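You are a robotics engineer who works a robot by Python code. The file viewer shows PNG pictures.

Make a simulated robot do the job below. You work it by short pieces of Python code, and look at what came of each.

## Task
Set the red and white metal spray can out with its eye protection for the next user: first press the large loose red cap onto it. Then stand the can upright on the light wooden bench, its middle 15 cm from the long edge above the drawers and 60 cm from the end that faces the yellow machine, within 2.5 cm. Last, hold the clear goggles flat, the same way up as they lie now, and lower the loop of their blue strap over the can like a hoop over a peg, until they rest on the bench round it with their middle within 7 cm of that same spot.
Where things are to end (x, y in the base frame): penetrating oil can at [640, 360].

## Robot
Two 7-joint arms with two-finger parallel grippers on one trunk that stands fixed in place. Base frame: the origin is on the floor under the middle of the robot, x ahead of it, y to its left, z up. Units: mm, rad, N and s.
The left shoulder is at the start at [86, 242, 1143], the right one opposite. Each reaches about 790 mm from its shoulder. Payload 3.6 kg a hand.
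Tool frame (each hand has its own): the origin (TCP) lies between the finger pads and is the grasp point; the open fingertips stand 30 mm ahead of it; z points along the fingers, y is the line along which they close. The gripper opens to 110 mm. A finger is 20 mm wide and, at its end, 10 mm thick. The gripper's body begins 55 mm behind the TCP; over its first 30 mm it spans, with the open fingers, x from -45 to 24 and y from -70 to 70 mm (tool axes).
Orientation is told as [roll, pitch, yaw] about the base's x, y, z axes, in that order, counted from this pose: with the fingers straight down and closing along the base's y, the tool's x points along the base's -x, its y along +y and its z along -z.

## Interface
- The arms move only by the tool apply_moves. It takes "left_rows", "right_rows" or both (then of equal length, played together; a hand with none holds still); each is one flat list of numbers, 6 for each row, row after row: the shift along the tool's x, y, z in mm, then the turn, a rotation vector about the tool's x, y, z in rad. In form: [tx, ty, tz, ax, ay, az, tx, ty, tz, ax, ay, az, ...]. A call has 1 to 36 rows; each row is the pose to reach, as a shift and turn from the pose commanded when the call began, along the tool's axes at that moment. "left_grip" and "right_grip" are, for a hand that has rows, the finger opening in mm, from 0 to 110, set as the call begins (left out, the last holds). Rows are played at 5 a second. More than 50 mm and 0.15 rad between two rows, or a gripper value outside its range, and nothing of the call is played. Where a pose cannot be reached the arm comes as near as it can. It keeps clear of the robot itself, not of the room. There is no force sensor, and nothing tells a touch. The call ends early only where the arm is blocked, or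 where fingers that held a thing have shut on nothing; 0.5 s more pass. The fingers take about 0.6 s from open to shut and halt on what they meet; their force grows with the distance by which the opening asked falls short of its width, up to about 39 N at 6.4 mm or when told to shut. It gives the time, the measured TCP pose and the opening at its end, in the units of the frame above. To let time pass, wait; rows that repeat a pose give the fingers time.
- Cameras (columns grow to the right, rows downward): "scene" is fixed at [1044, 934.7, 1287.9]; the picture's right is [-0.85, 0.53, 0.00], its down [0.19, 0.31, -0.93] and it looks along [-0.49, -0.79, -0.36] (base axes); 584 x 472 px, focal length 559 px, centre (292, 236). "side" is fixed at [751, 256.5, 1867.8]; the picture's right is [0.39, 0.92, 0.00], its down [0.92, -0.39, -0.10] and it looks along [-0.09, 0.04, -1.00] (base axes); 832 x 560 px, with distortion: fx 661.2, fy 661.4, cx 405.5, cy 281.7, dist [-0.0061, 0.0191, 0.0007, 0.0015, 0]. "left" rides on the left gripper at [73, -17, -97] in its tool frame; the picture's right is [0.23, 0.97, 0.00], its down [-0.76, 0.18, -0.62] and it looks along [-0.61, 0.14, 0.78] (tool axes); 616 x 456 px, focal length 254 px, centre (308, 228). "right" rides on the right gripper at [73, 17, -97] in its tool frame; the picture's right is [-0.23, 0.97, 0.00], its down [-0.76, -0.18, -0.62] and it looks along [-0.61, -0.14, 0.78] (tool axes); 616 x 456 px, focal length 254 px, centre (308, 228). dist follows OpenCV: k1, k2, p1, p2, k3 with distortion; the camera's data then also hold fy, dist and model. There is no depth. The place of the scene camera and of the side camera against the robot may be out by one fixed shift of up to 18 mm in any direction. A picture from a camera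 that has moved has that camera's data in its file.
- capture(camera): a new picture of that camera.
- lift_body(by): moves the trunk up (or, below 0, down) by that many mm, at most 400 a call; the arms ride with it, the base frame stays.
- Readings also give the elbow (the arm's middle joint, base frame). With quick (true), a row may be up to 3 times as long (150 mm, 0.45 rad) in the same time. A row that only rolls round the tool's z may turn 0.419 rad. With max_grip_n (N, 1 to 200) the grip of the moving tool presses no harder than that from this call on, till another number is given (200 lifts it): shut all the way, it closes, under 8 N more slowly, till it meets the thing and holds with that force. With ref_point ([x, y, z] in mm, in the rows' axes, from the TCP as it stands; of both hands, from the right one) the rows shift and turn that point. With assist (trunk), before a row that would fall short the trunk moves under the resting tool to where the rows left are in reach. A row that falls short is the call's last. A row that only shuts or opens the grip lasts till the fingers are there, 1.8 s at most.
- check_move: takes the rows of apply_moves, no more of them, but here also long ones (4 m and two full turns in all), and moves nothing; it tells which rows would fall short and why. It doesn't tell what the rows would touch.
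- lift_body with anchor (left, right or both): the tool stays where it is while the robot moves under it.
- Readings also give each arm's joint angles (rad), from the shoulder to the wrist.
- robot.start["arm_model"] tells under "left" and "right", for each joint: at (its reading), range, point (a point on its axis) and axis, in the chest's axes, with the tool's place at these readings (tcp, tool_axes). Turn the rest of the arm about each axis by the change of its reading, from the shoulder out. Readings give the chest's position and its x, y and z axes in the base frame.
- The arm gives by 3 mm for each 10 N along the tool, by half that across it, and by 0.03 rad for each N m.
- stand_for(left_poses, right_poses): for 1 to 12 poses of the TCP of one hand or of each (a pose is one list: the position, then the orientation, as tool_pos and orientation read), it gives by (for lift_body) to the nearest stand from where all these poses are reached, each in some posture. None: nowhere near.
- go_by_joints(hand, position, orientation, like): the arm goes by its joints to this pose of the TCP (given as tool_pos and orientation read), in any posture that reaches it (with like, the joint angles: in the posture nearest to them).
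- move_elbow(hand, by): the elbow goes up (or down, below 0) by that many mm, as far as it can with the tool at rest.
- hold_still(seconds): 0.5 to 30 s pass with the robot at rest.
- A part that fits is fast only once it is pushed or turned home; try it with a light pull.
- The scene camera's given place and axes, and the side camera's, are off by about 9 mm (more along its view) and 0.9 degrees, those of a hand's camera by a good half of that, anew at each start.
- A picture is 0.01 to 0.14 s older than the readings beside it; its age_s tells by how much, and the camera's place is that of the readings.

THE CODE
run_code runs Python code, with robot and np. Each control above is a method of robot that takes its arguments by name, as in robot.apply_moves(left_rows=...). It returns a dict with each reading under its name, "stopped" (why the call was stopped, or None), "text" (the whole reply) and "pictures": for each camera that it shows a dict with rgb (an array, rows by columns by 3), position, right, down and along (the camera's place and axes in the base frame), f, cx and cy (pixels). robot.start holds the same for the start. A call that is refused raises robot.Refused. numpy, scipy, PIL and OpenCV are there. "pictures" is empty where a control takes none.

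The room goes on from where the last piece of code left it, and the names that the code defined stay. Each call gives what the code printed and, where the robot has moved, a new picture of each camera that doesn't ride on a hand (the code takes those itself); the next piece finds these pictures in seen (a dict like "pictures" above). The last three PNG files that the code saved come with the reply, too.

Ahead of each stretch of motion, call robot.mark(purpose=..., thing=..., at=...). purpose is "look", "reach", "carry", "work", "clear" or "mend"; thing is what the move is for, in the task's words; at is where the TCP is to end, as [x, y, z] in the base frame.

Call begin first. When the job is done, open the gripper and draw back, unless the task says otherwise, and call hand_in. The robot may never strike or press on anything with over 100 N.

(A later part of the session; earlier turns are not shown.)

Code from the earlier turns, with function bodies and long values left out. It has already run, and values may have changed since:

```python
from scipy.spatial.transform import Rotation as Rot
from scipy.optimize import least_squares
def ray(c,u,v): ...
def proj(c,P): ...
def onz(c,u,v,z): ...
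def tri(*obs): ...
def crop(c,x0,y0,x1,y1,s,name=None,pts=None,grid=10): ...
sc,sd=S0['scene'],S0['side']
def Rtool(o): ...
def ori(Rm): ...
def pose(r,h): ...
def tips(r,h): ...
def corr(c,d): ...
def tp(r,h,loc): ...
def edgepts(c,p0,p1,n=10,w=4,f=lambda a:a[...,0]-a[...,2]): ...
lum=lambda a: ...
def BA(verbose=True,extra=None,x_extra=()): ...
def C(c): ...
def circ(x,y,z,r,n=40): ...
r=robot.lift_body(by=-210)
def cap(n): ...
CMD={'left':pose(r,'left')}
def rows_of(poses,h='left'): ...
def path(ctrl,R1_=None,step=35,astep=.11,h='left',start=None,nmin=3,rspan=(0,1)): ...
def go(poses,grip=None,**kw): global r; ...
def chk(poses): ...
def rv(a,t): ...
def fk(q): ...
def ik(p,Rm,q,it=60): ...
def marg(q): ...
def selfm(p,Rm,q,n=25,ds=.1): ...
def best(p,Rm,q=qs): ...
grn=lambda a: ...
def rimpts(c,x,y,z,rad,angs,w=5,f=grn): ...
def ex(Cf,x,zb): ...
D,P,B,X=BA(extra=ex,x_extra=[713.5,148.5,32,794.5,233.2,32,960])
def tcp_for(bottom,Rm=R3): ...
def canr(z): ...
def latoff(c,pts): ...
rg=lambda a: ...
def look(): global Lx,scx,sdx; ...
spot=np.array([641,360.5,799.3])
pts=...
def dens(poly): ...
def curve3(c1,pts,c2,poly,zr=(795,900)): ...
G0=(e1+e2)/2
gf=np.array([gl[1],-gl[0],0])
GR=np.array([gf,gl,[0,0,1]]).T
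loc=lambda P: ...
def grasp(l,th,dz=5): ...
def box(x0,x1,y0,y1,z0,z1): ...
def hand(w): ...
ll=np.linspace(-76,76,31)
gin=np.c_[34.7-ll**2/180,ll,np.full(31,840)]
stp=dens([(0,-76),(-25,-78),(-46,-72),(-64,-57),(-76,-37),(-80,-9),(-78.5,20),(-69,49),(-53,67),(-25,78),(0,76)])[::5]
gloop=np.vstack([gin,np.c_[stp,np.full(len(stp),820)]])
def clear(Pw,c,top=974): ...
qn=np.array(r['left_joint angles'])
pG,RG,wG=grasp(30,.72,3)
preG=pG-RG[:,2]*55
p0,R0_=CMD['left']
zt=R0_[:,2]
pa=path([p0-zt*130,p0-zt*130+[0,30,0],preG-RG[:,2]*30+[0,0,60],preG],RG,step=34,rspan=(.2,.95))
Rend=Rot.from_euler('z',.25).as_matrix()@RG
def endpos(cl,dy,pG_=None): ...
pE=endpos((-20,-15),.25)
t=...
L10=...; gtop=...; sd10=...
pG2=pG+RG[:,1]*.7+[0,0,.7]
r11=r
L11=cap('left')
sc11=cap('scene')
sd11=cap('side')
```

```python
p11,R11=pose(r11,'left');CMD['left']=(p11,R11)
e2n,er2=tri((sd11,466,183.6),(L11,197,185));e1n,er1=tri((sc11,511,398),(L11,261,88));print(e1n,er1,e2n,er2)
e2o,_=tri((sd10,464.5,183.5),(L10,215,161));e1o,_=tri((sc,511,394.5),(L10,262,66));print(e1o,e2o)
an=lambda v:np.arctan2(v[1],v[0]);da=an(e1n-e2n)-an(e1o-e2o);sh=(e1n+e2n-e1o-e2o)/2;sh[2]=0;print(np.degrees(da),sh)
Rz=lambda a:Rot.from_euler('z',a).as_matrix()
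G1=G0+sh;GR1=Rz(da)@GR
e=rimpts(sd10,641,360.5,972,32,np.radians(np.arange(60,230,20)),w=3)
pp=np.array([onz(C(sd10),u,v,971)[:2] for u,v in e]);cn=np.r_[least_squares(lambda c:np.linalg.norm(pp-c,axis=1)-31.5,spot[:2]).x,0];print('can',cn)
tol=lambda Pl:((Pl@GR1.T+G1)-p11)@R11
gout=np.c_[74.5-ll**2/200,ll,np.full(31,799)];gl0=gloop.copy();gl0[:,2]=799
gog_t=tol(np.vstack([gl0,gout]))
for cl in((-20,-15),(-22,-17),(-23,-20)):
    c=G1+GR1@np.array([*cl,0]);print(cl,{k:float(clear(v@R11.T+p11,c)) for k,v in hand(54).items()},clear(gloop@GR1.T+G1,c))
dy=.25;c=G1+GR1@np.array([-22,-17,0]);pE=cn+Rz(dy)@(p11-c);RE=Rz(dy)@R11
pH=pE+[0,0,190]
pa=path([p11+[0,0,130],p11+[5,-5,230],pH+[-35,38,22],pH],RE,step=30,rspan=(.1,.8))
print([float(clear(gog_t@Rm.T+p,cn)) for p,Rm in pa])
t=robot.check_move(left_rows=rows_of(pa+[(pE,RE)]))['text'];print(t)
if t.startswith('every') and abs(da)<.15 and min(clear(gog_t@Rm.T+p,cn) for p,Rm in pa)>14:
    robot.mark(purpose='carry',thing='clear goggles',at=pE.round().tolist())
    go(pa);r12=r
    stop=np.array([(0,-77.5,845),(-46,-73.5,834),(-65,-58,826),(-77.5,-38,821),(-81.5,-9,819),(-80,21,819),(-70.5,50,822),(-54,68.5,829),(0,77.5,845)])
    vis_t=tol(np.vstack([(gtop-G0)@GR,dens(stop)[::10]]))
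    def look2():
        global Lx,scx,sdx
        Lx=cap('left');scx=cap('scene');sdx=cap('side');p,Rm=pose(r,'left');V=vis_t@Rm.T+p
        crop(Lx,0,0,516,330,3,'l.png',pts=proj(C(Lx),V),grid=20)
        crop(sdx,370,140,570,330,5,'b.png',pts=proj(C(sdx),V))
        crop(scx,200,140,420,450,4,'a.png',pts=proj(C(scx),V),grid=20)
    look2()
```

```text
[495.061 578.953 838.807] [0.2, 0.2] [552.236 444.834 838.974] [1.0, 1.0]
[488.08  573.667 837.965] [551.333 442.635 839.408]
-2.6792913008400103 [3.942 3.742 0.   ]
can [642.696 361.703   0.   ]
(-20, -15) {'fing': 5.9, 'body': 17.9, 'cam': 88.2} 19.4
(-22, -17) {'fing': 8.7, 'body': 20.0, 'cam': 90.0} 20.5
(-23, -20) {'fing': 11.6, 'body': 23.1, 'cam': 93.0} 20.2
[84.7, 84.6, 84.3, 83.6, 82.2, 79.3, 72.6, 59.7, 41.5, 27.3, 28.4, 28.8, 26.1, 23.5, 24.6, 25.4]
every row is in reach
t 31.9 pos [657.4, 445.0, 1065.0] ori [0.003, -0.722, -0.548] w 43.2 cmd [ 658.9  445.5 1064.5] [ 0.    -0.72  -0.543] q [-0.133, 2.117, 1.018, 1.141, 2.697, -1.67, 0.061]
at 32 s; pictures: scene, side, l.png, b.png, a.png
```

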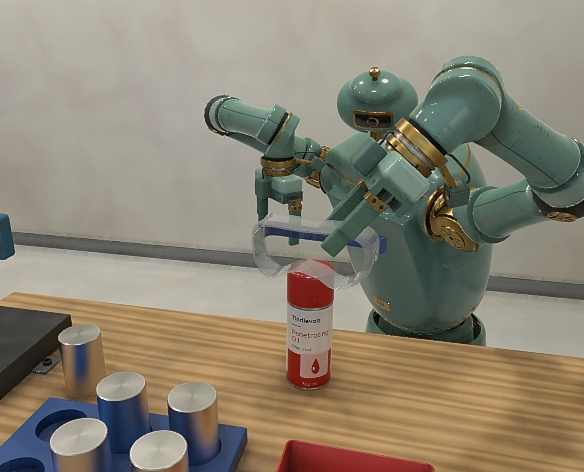

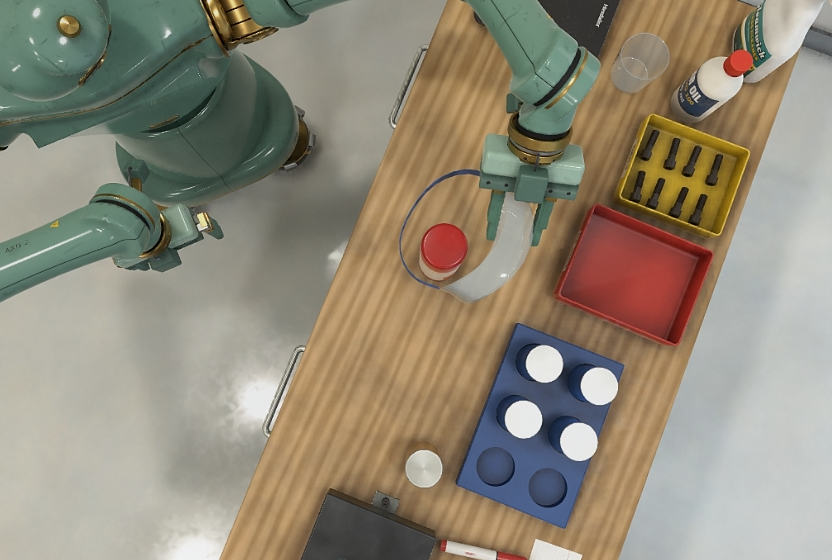

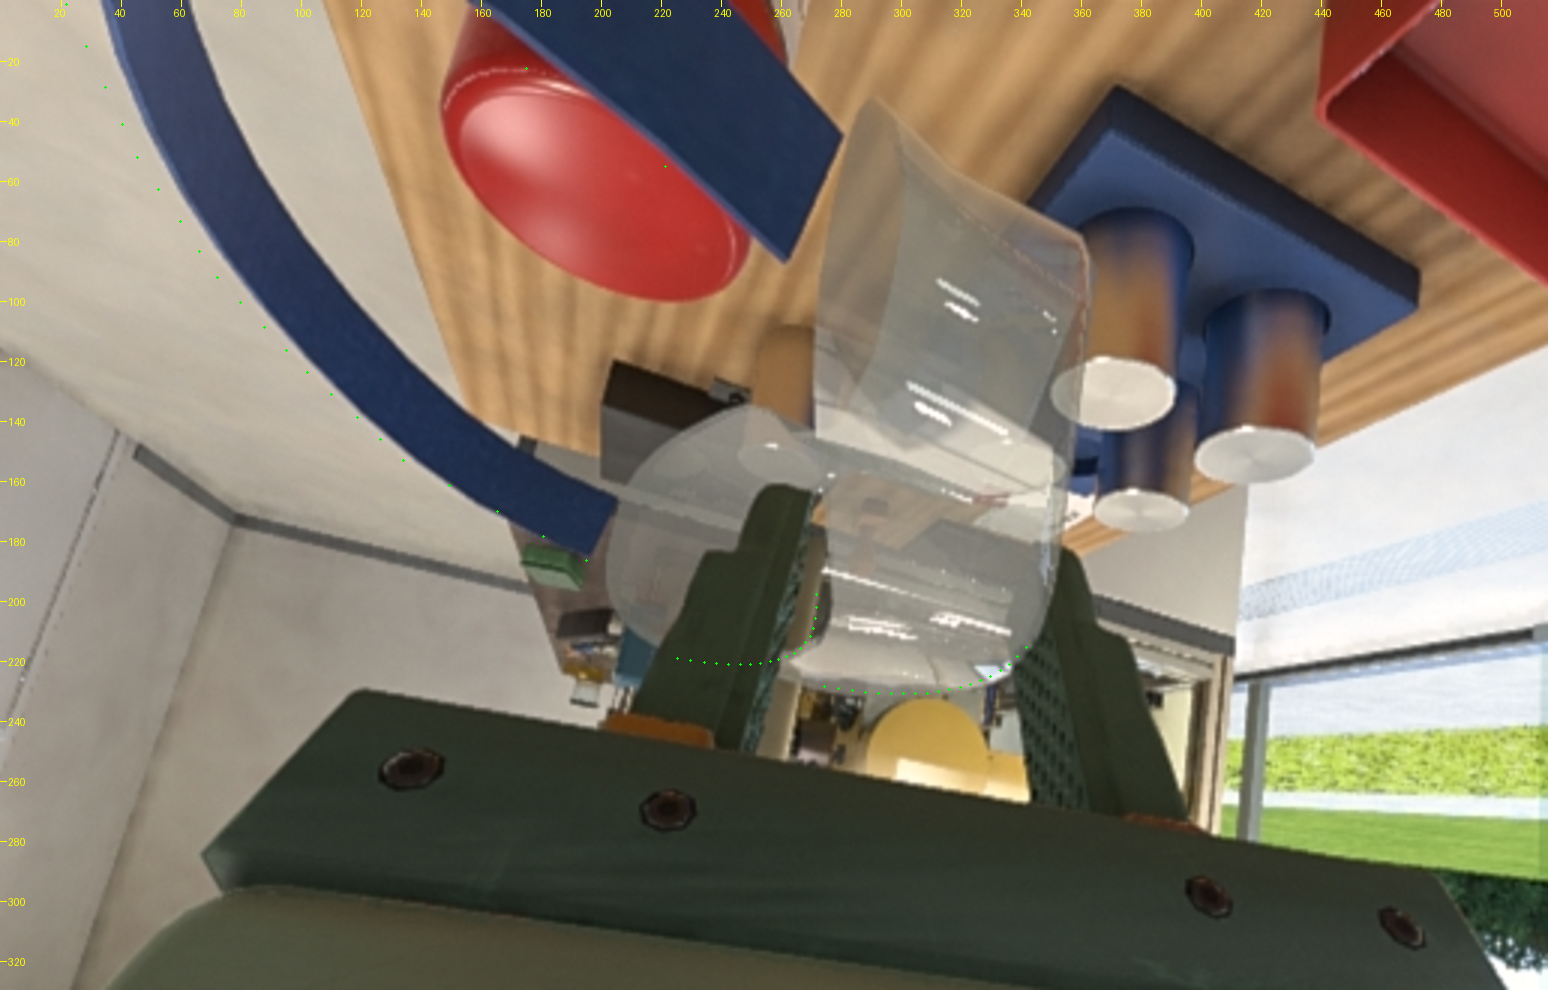

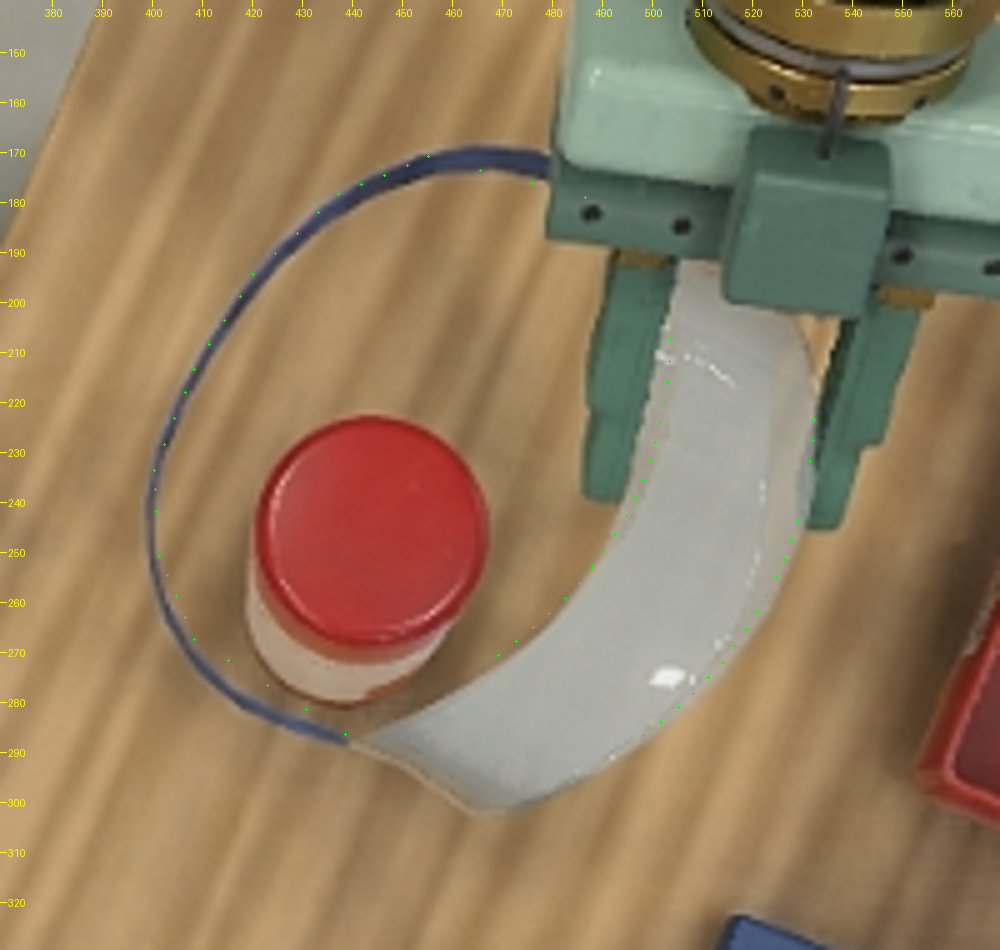

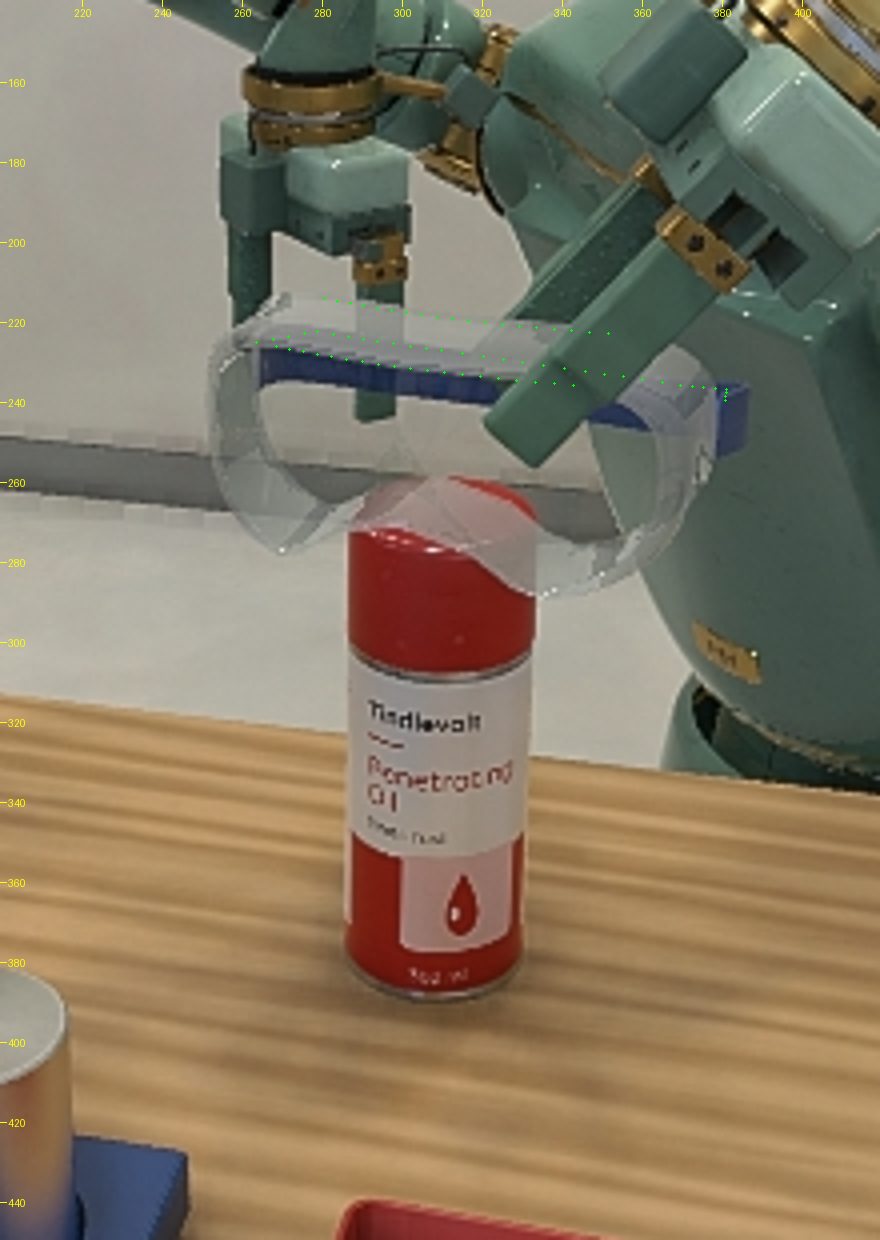

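```python
robot.mark(purpose='carry',thing='clear goggles',at=pE.round().tolist())
pa=path([pE+[0,0,3]],RE,step=24)+[(pE+[0,0,-.2],RE)]
go(pa);r13=r
look2()
```

```text
t 34.6 pos [657.5, 445.0, 875.2] ori [0.002, -0.722, -0.548] w 43.2 cmd [658.9 445.5 874.3] [ 0.    -0.72  -0.543] q [-0.363, 1.82, 0.948, 1.567, 2.328, -1.173, -0.093]
at 35 s; pictures: scene, side, l.png, b.png, a.png
```

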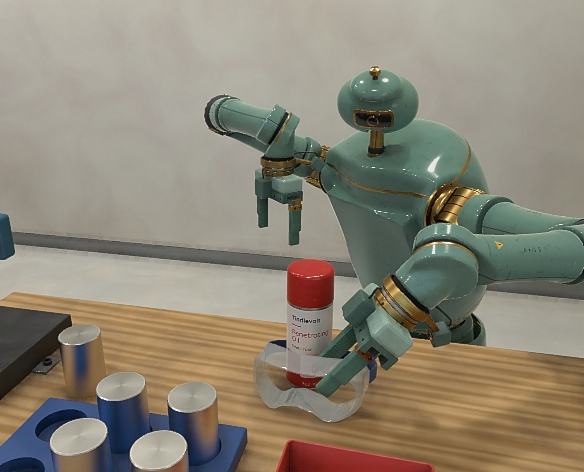

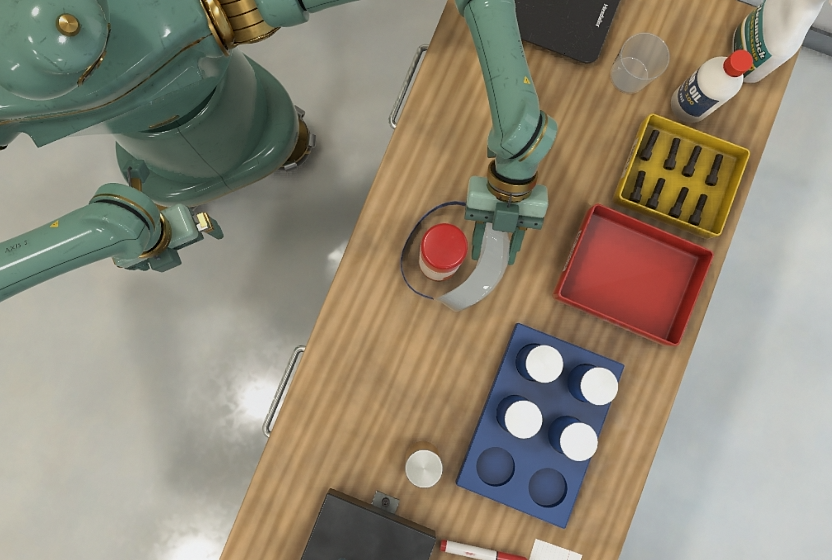

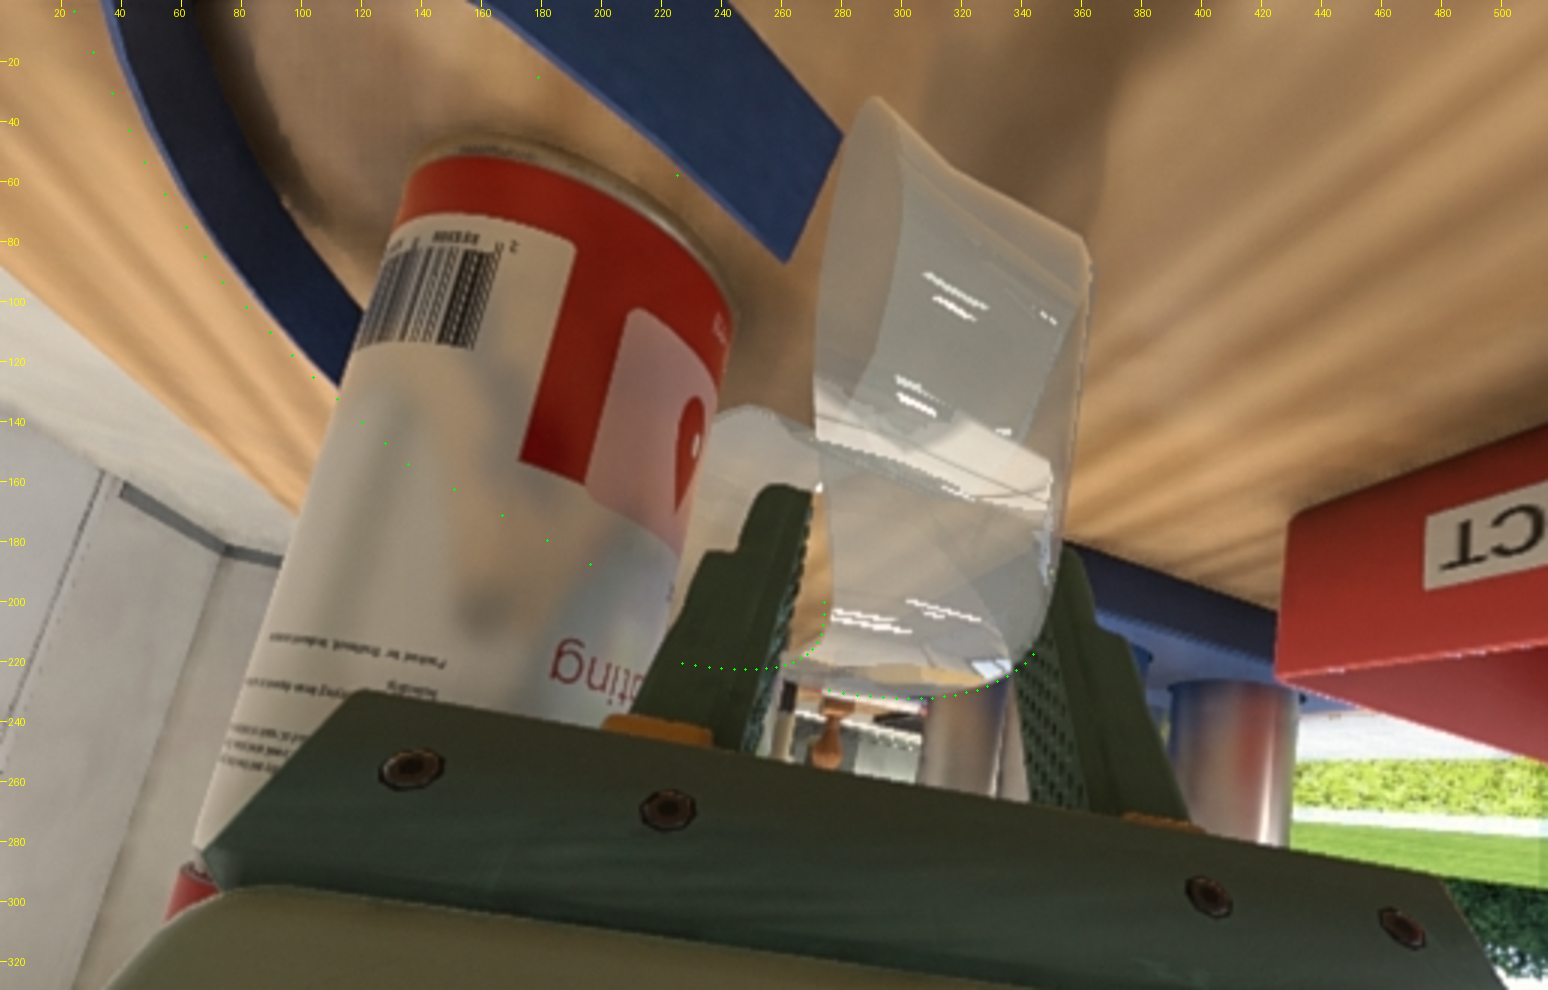

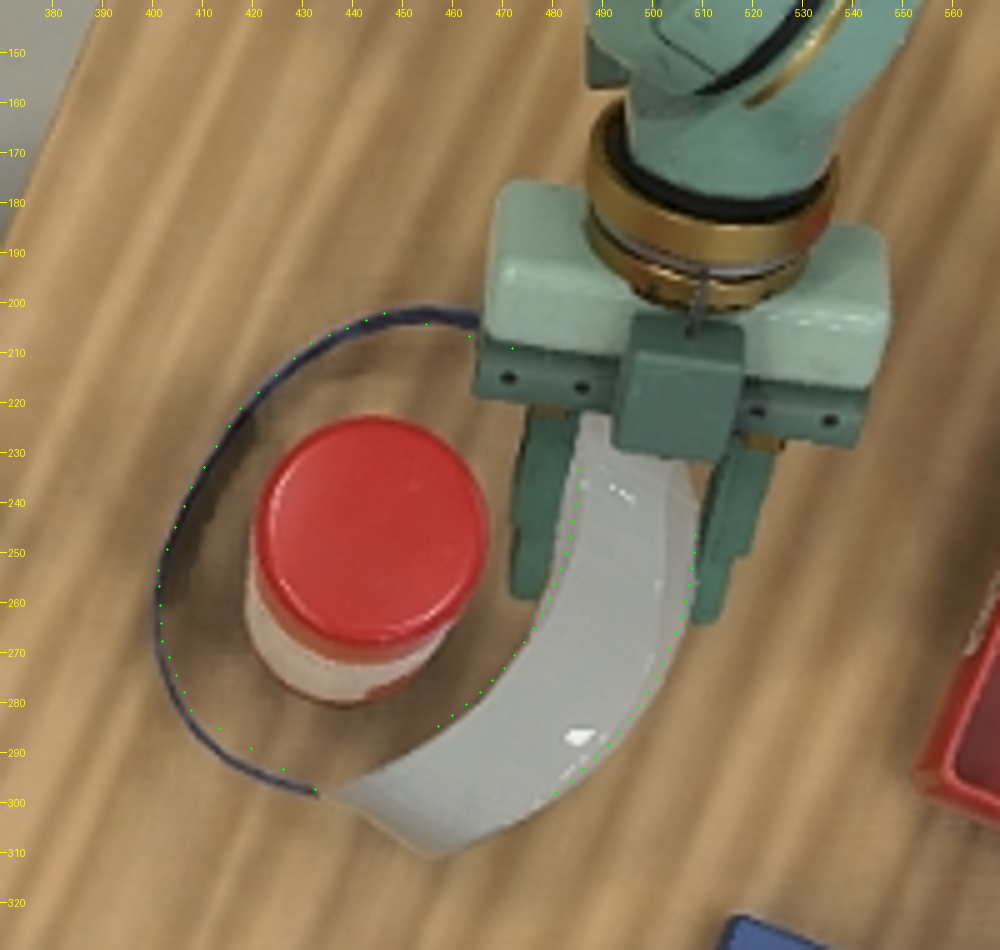

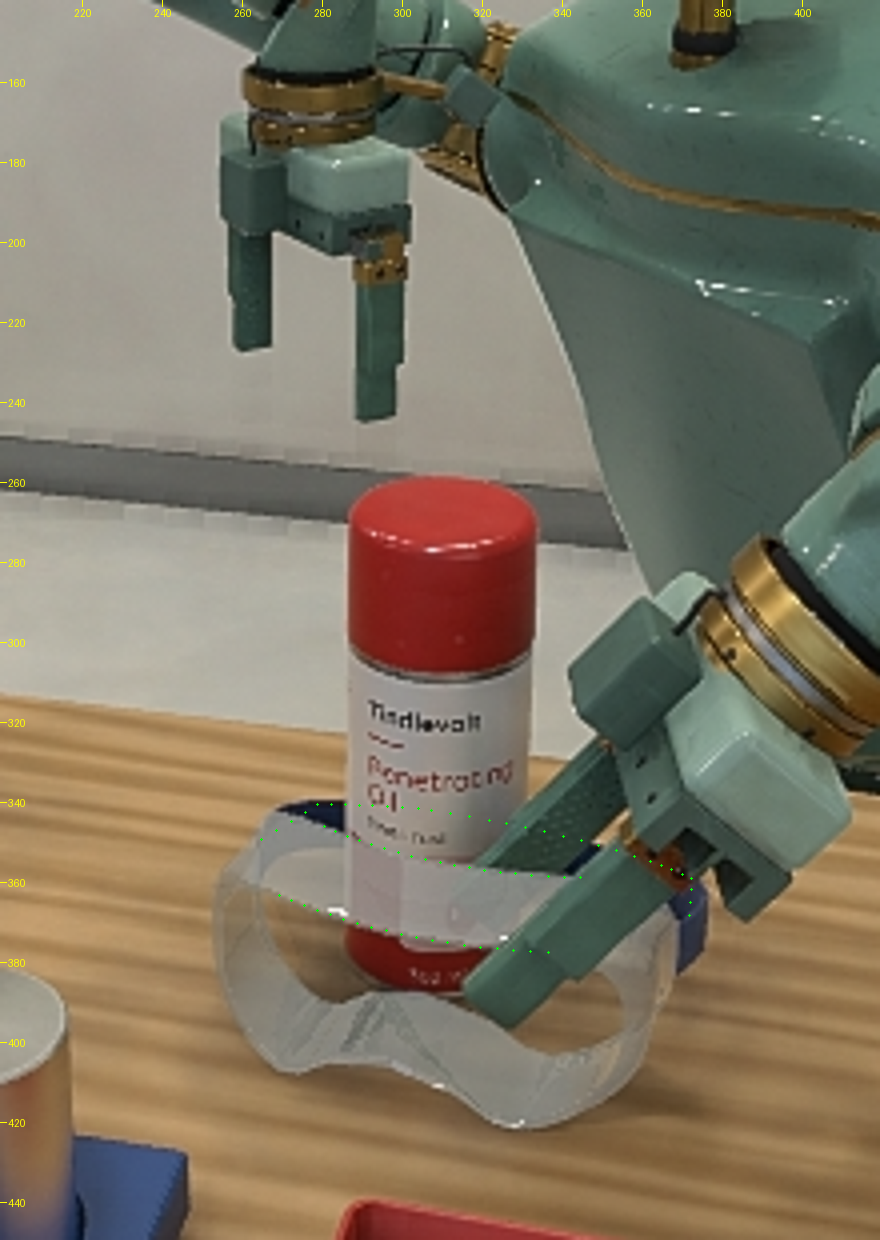

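```python
p0=CMD['left'][0];bk=-RE[:,2].copy();bk[2]=0;bk/=np.linalg.norm(bk)
pF=p0+bk*105+[0,0,150]
pa=path([p0+[0,0,65]+bk*12,pF],RE,step=28)
t=robot.check_move(left_rows=rows_of(pa))['text'];print(t,[float(clear(np.vstack(list(hand(54).values()))@Rm.T+p,cn)) for p,Rm in pa])
if t.startswith('every'):
    robot.mark(purpose='clear',thing='clear goggles',at=pF.round().tolist())
    go([CMD['left']],grip=54)
    go(pa)
    scx=cap('scene');sdx=cap('side')
    p,Rm=pose(r13,'left');V=vis_t@Rm.T+p
    crop(sdx,370,170,540,330,6,'b.png',pts=proj(C(sdx),V));crop(scx,230,240,400,440,5,'a.png')
    e=rimpts(sdx,641,360.5,972,32,np.radians(np.arange(60,230,20)),w=3)
    pp=np.array([onz(C(sdx),u,v,971)[:2] for u,v in e]);c2=least_squares(lambda c:np.linalg.norm(pp-c,axis=1)-31.5,spot[:2]).x
    n1=np.array([np.cos(B[1]),np.sin(B[1])]);n2=np.array([-n1[1],n1[0]])
    print('can',c2,'from edge',c2@n1-B[2],'from end',B[4]-c2@n2)
    for a in(-3,35):
        m=(tol(np.array([[a,0,835.]]))@Rm.T+p)[0];print('goggles point',a,m,np.linalg.norm(m[:2]-[640,360]))
```

```text
every row is in reach [9.5, 11.5, 13.8, 19.4, 28.7, 41.0, 54.6, 69.5, 82.3, 89.8]
t 35.2 pos [658.9, 444.0, 874.3] ori [0.002, -0.722, -0.547] w 54.1 cmd [658.9 445.5 874.3] [ 0.    -0.72  -0.543] q [-0.365, 1.824, 0.948, 1.564, 2.332, -1.175, -0.094]
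t 37.8 pos [567.5, 499.4, 1025.0] ori [0.002, -0.722, -0.547] w 54.1 cmd [ 569.   499.8 1024.3] [ 0.    -0.72  -0.543] q [0.068, 1.763, 1.009, 1.44, 2.611, -1.861, 0.182]
can [642.774 361.705] from edge 148.95506455834118 from end 601.695214166111
goggles point -3 [645.729 386.33  835.656] 26.945522741576042
goggles point 35 [675.831 409.52  835.737] 61.12413371629403
at 38 s; pictures: scene, side, b.png, a.png
```

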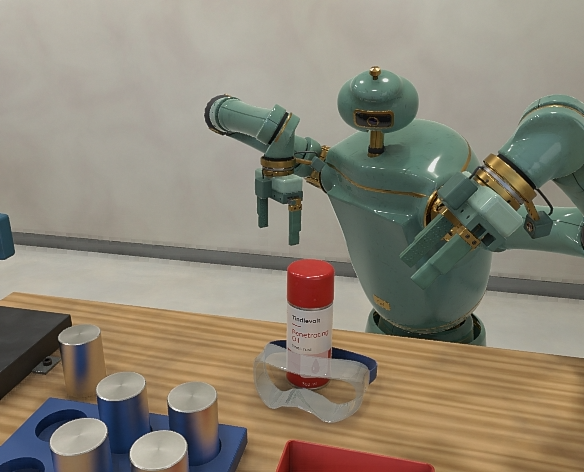

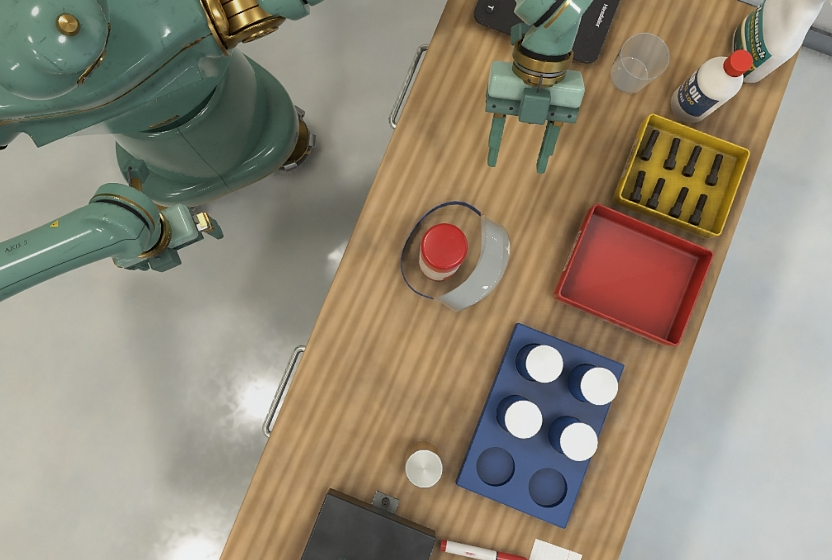

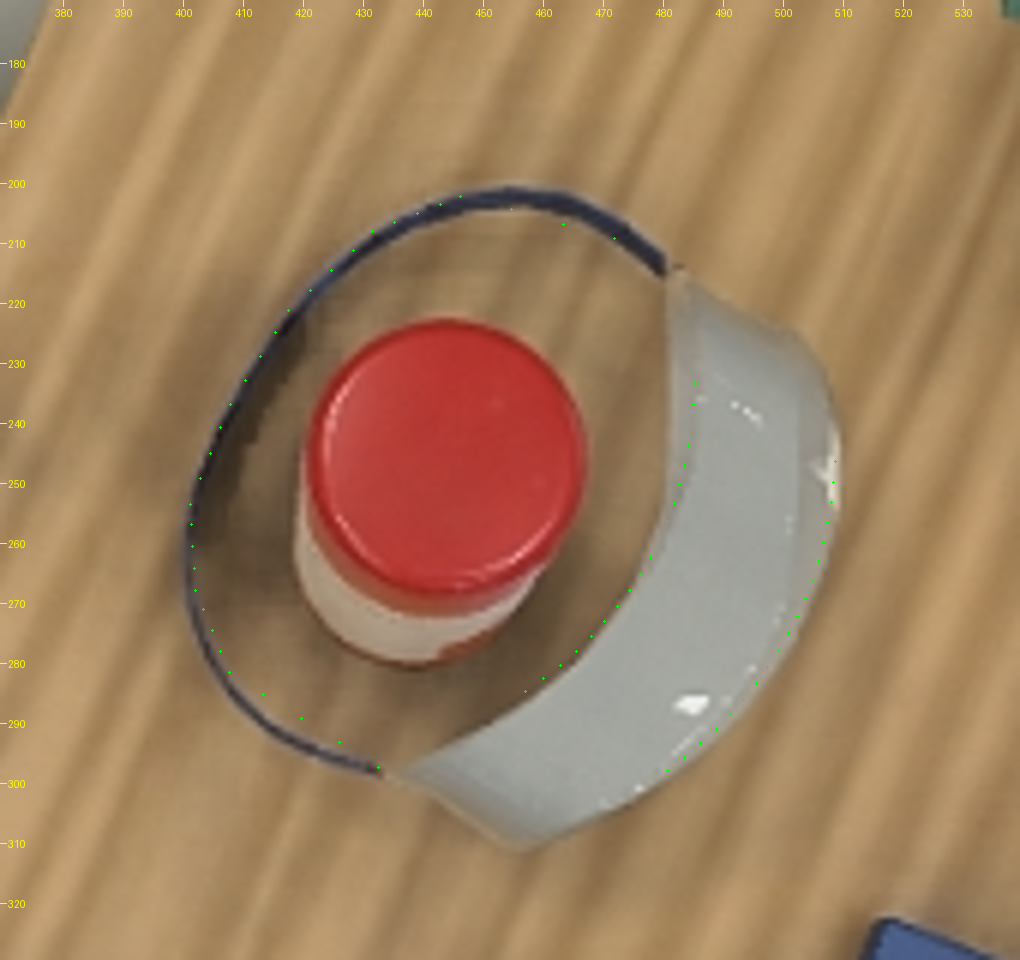

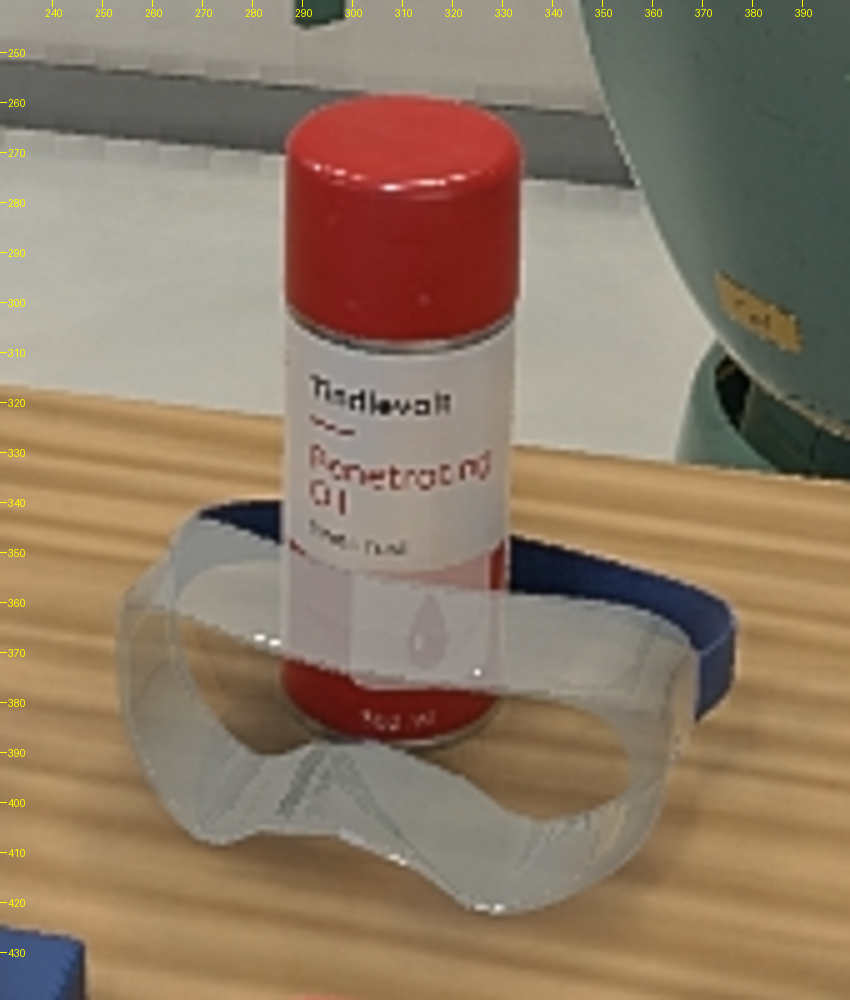

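Request:
hand_in()

```text
Handed in.
```

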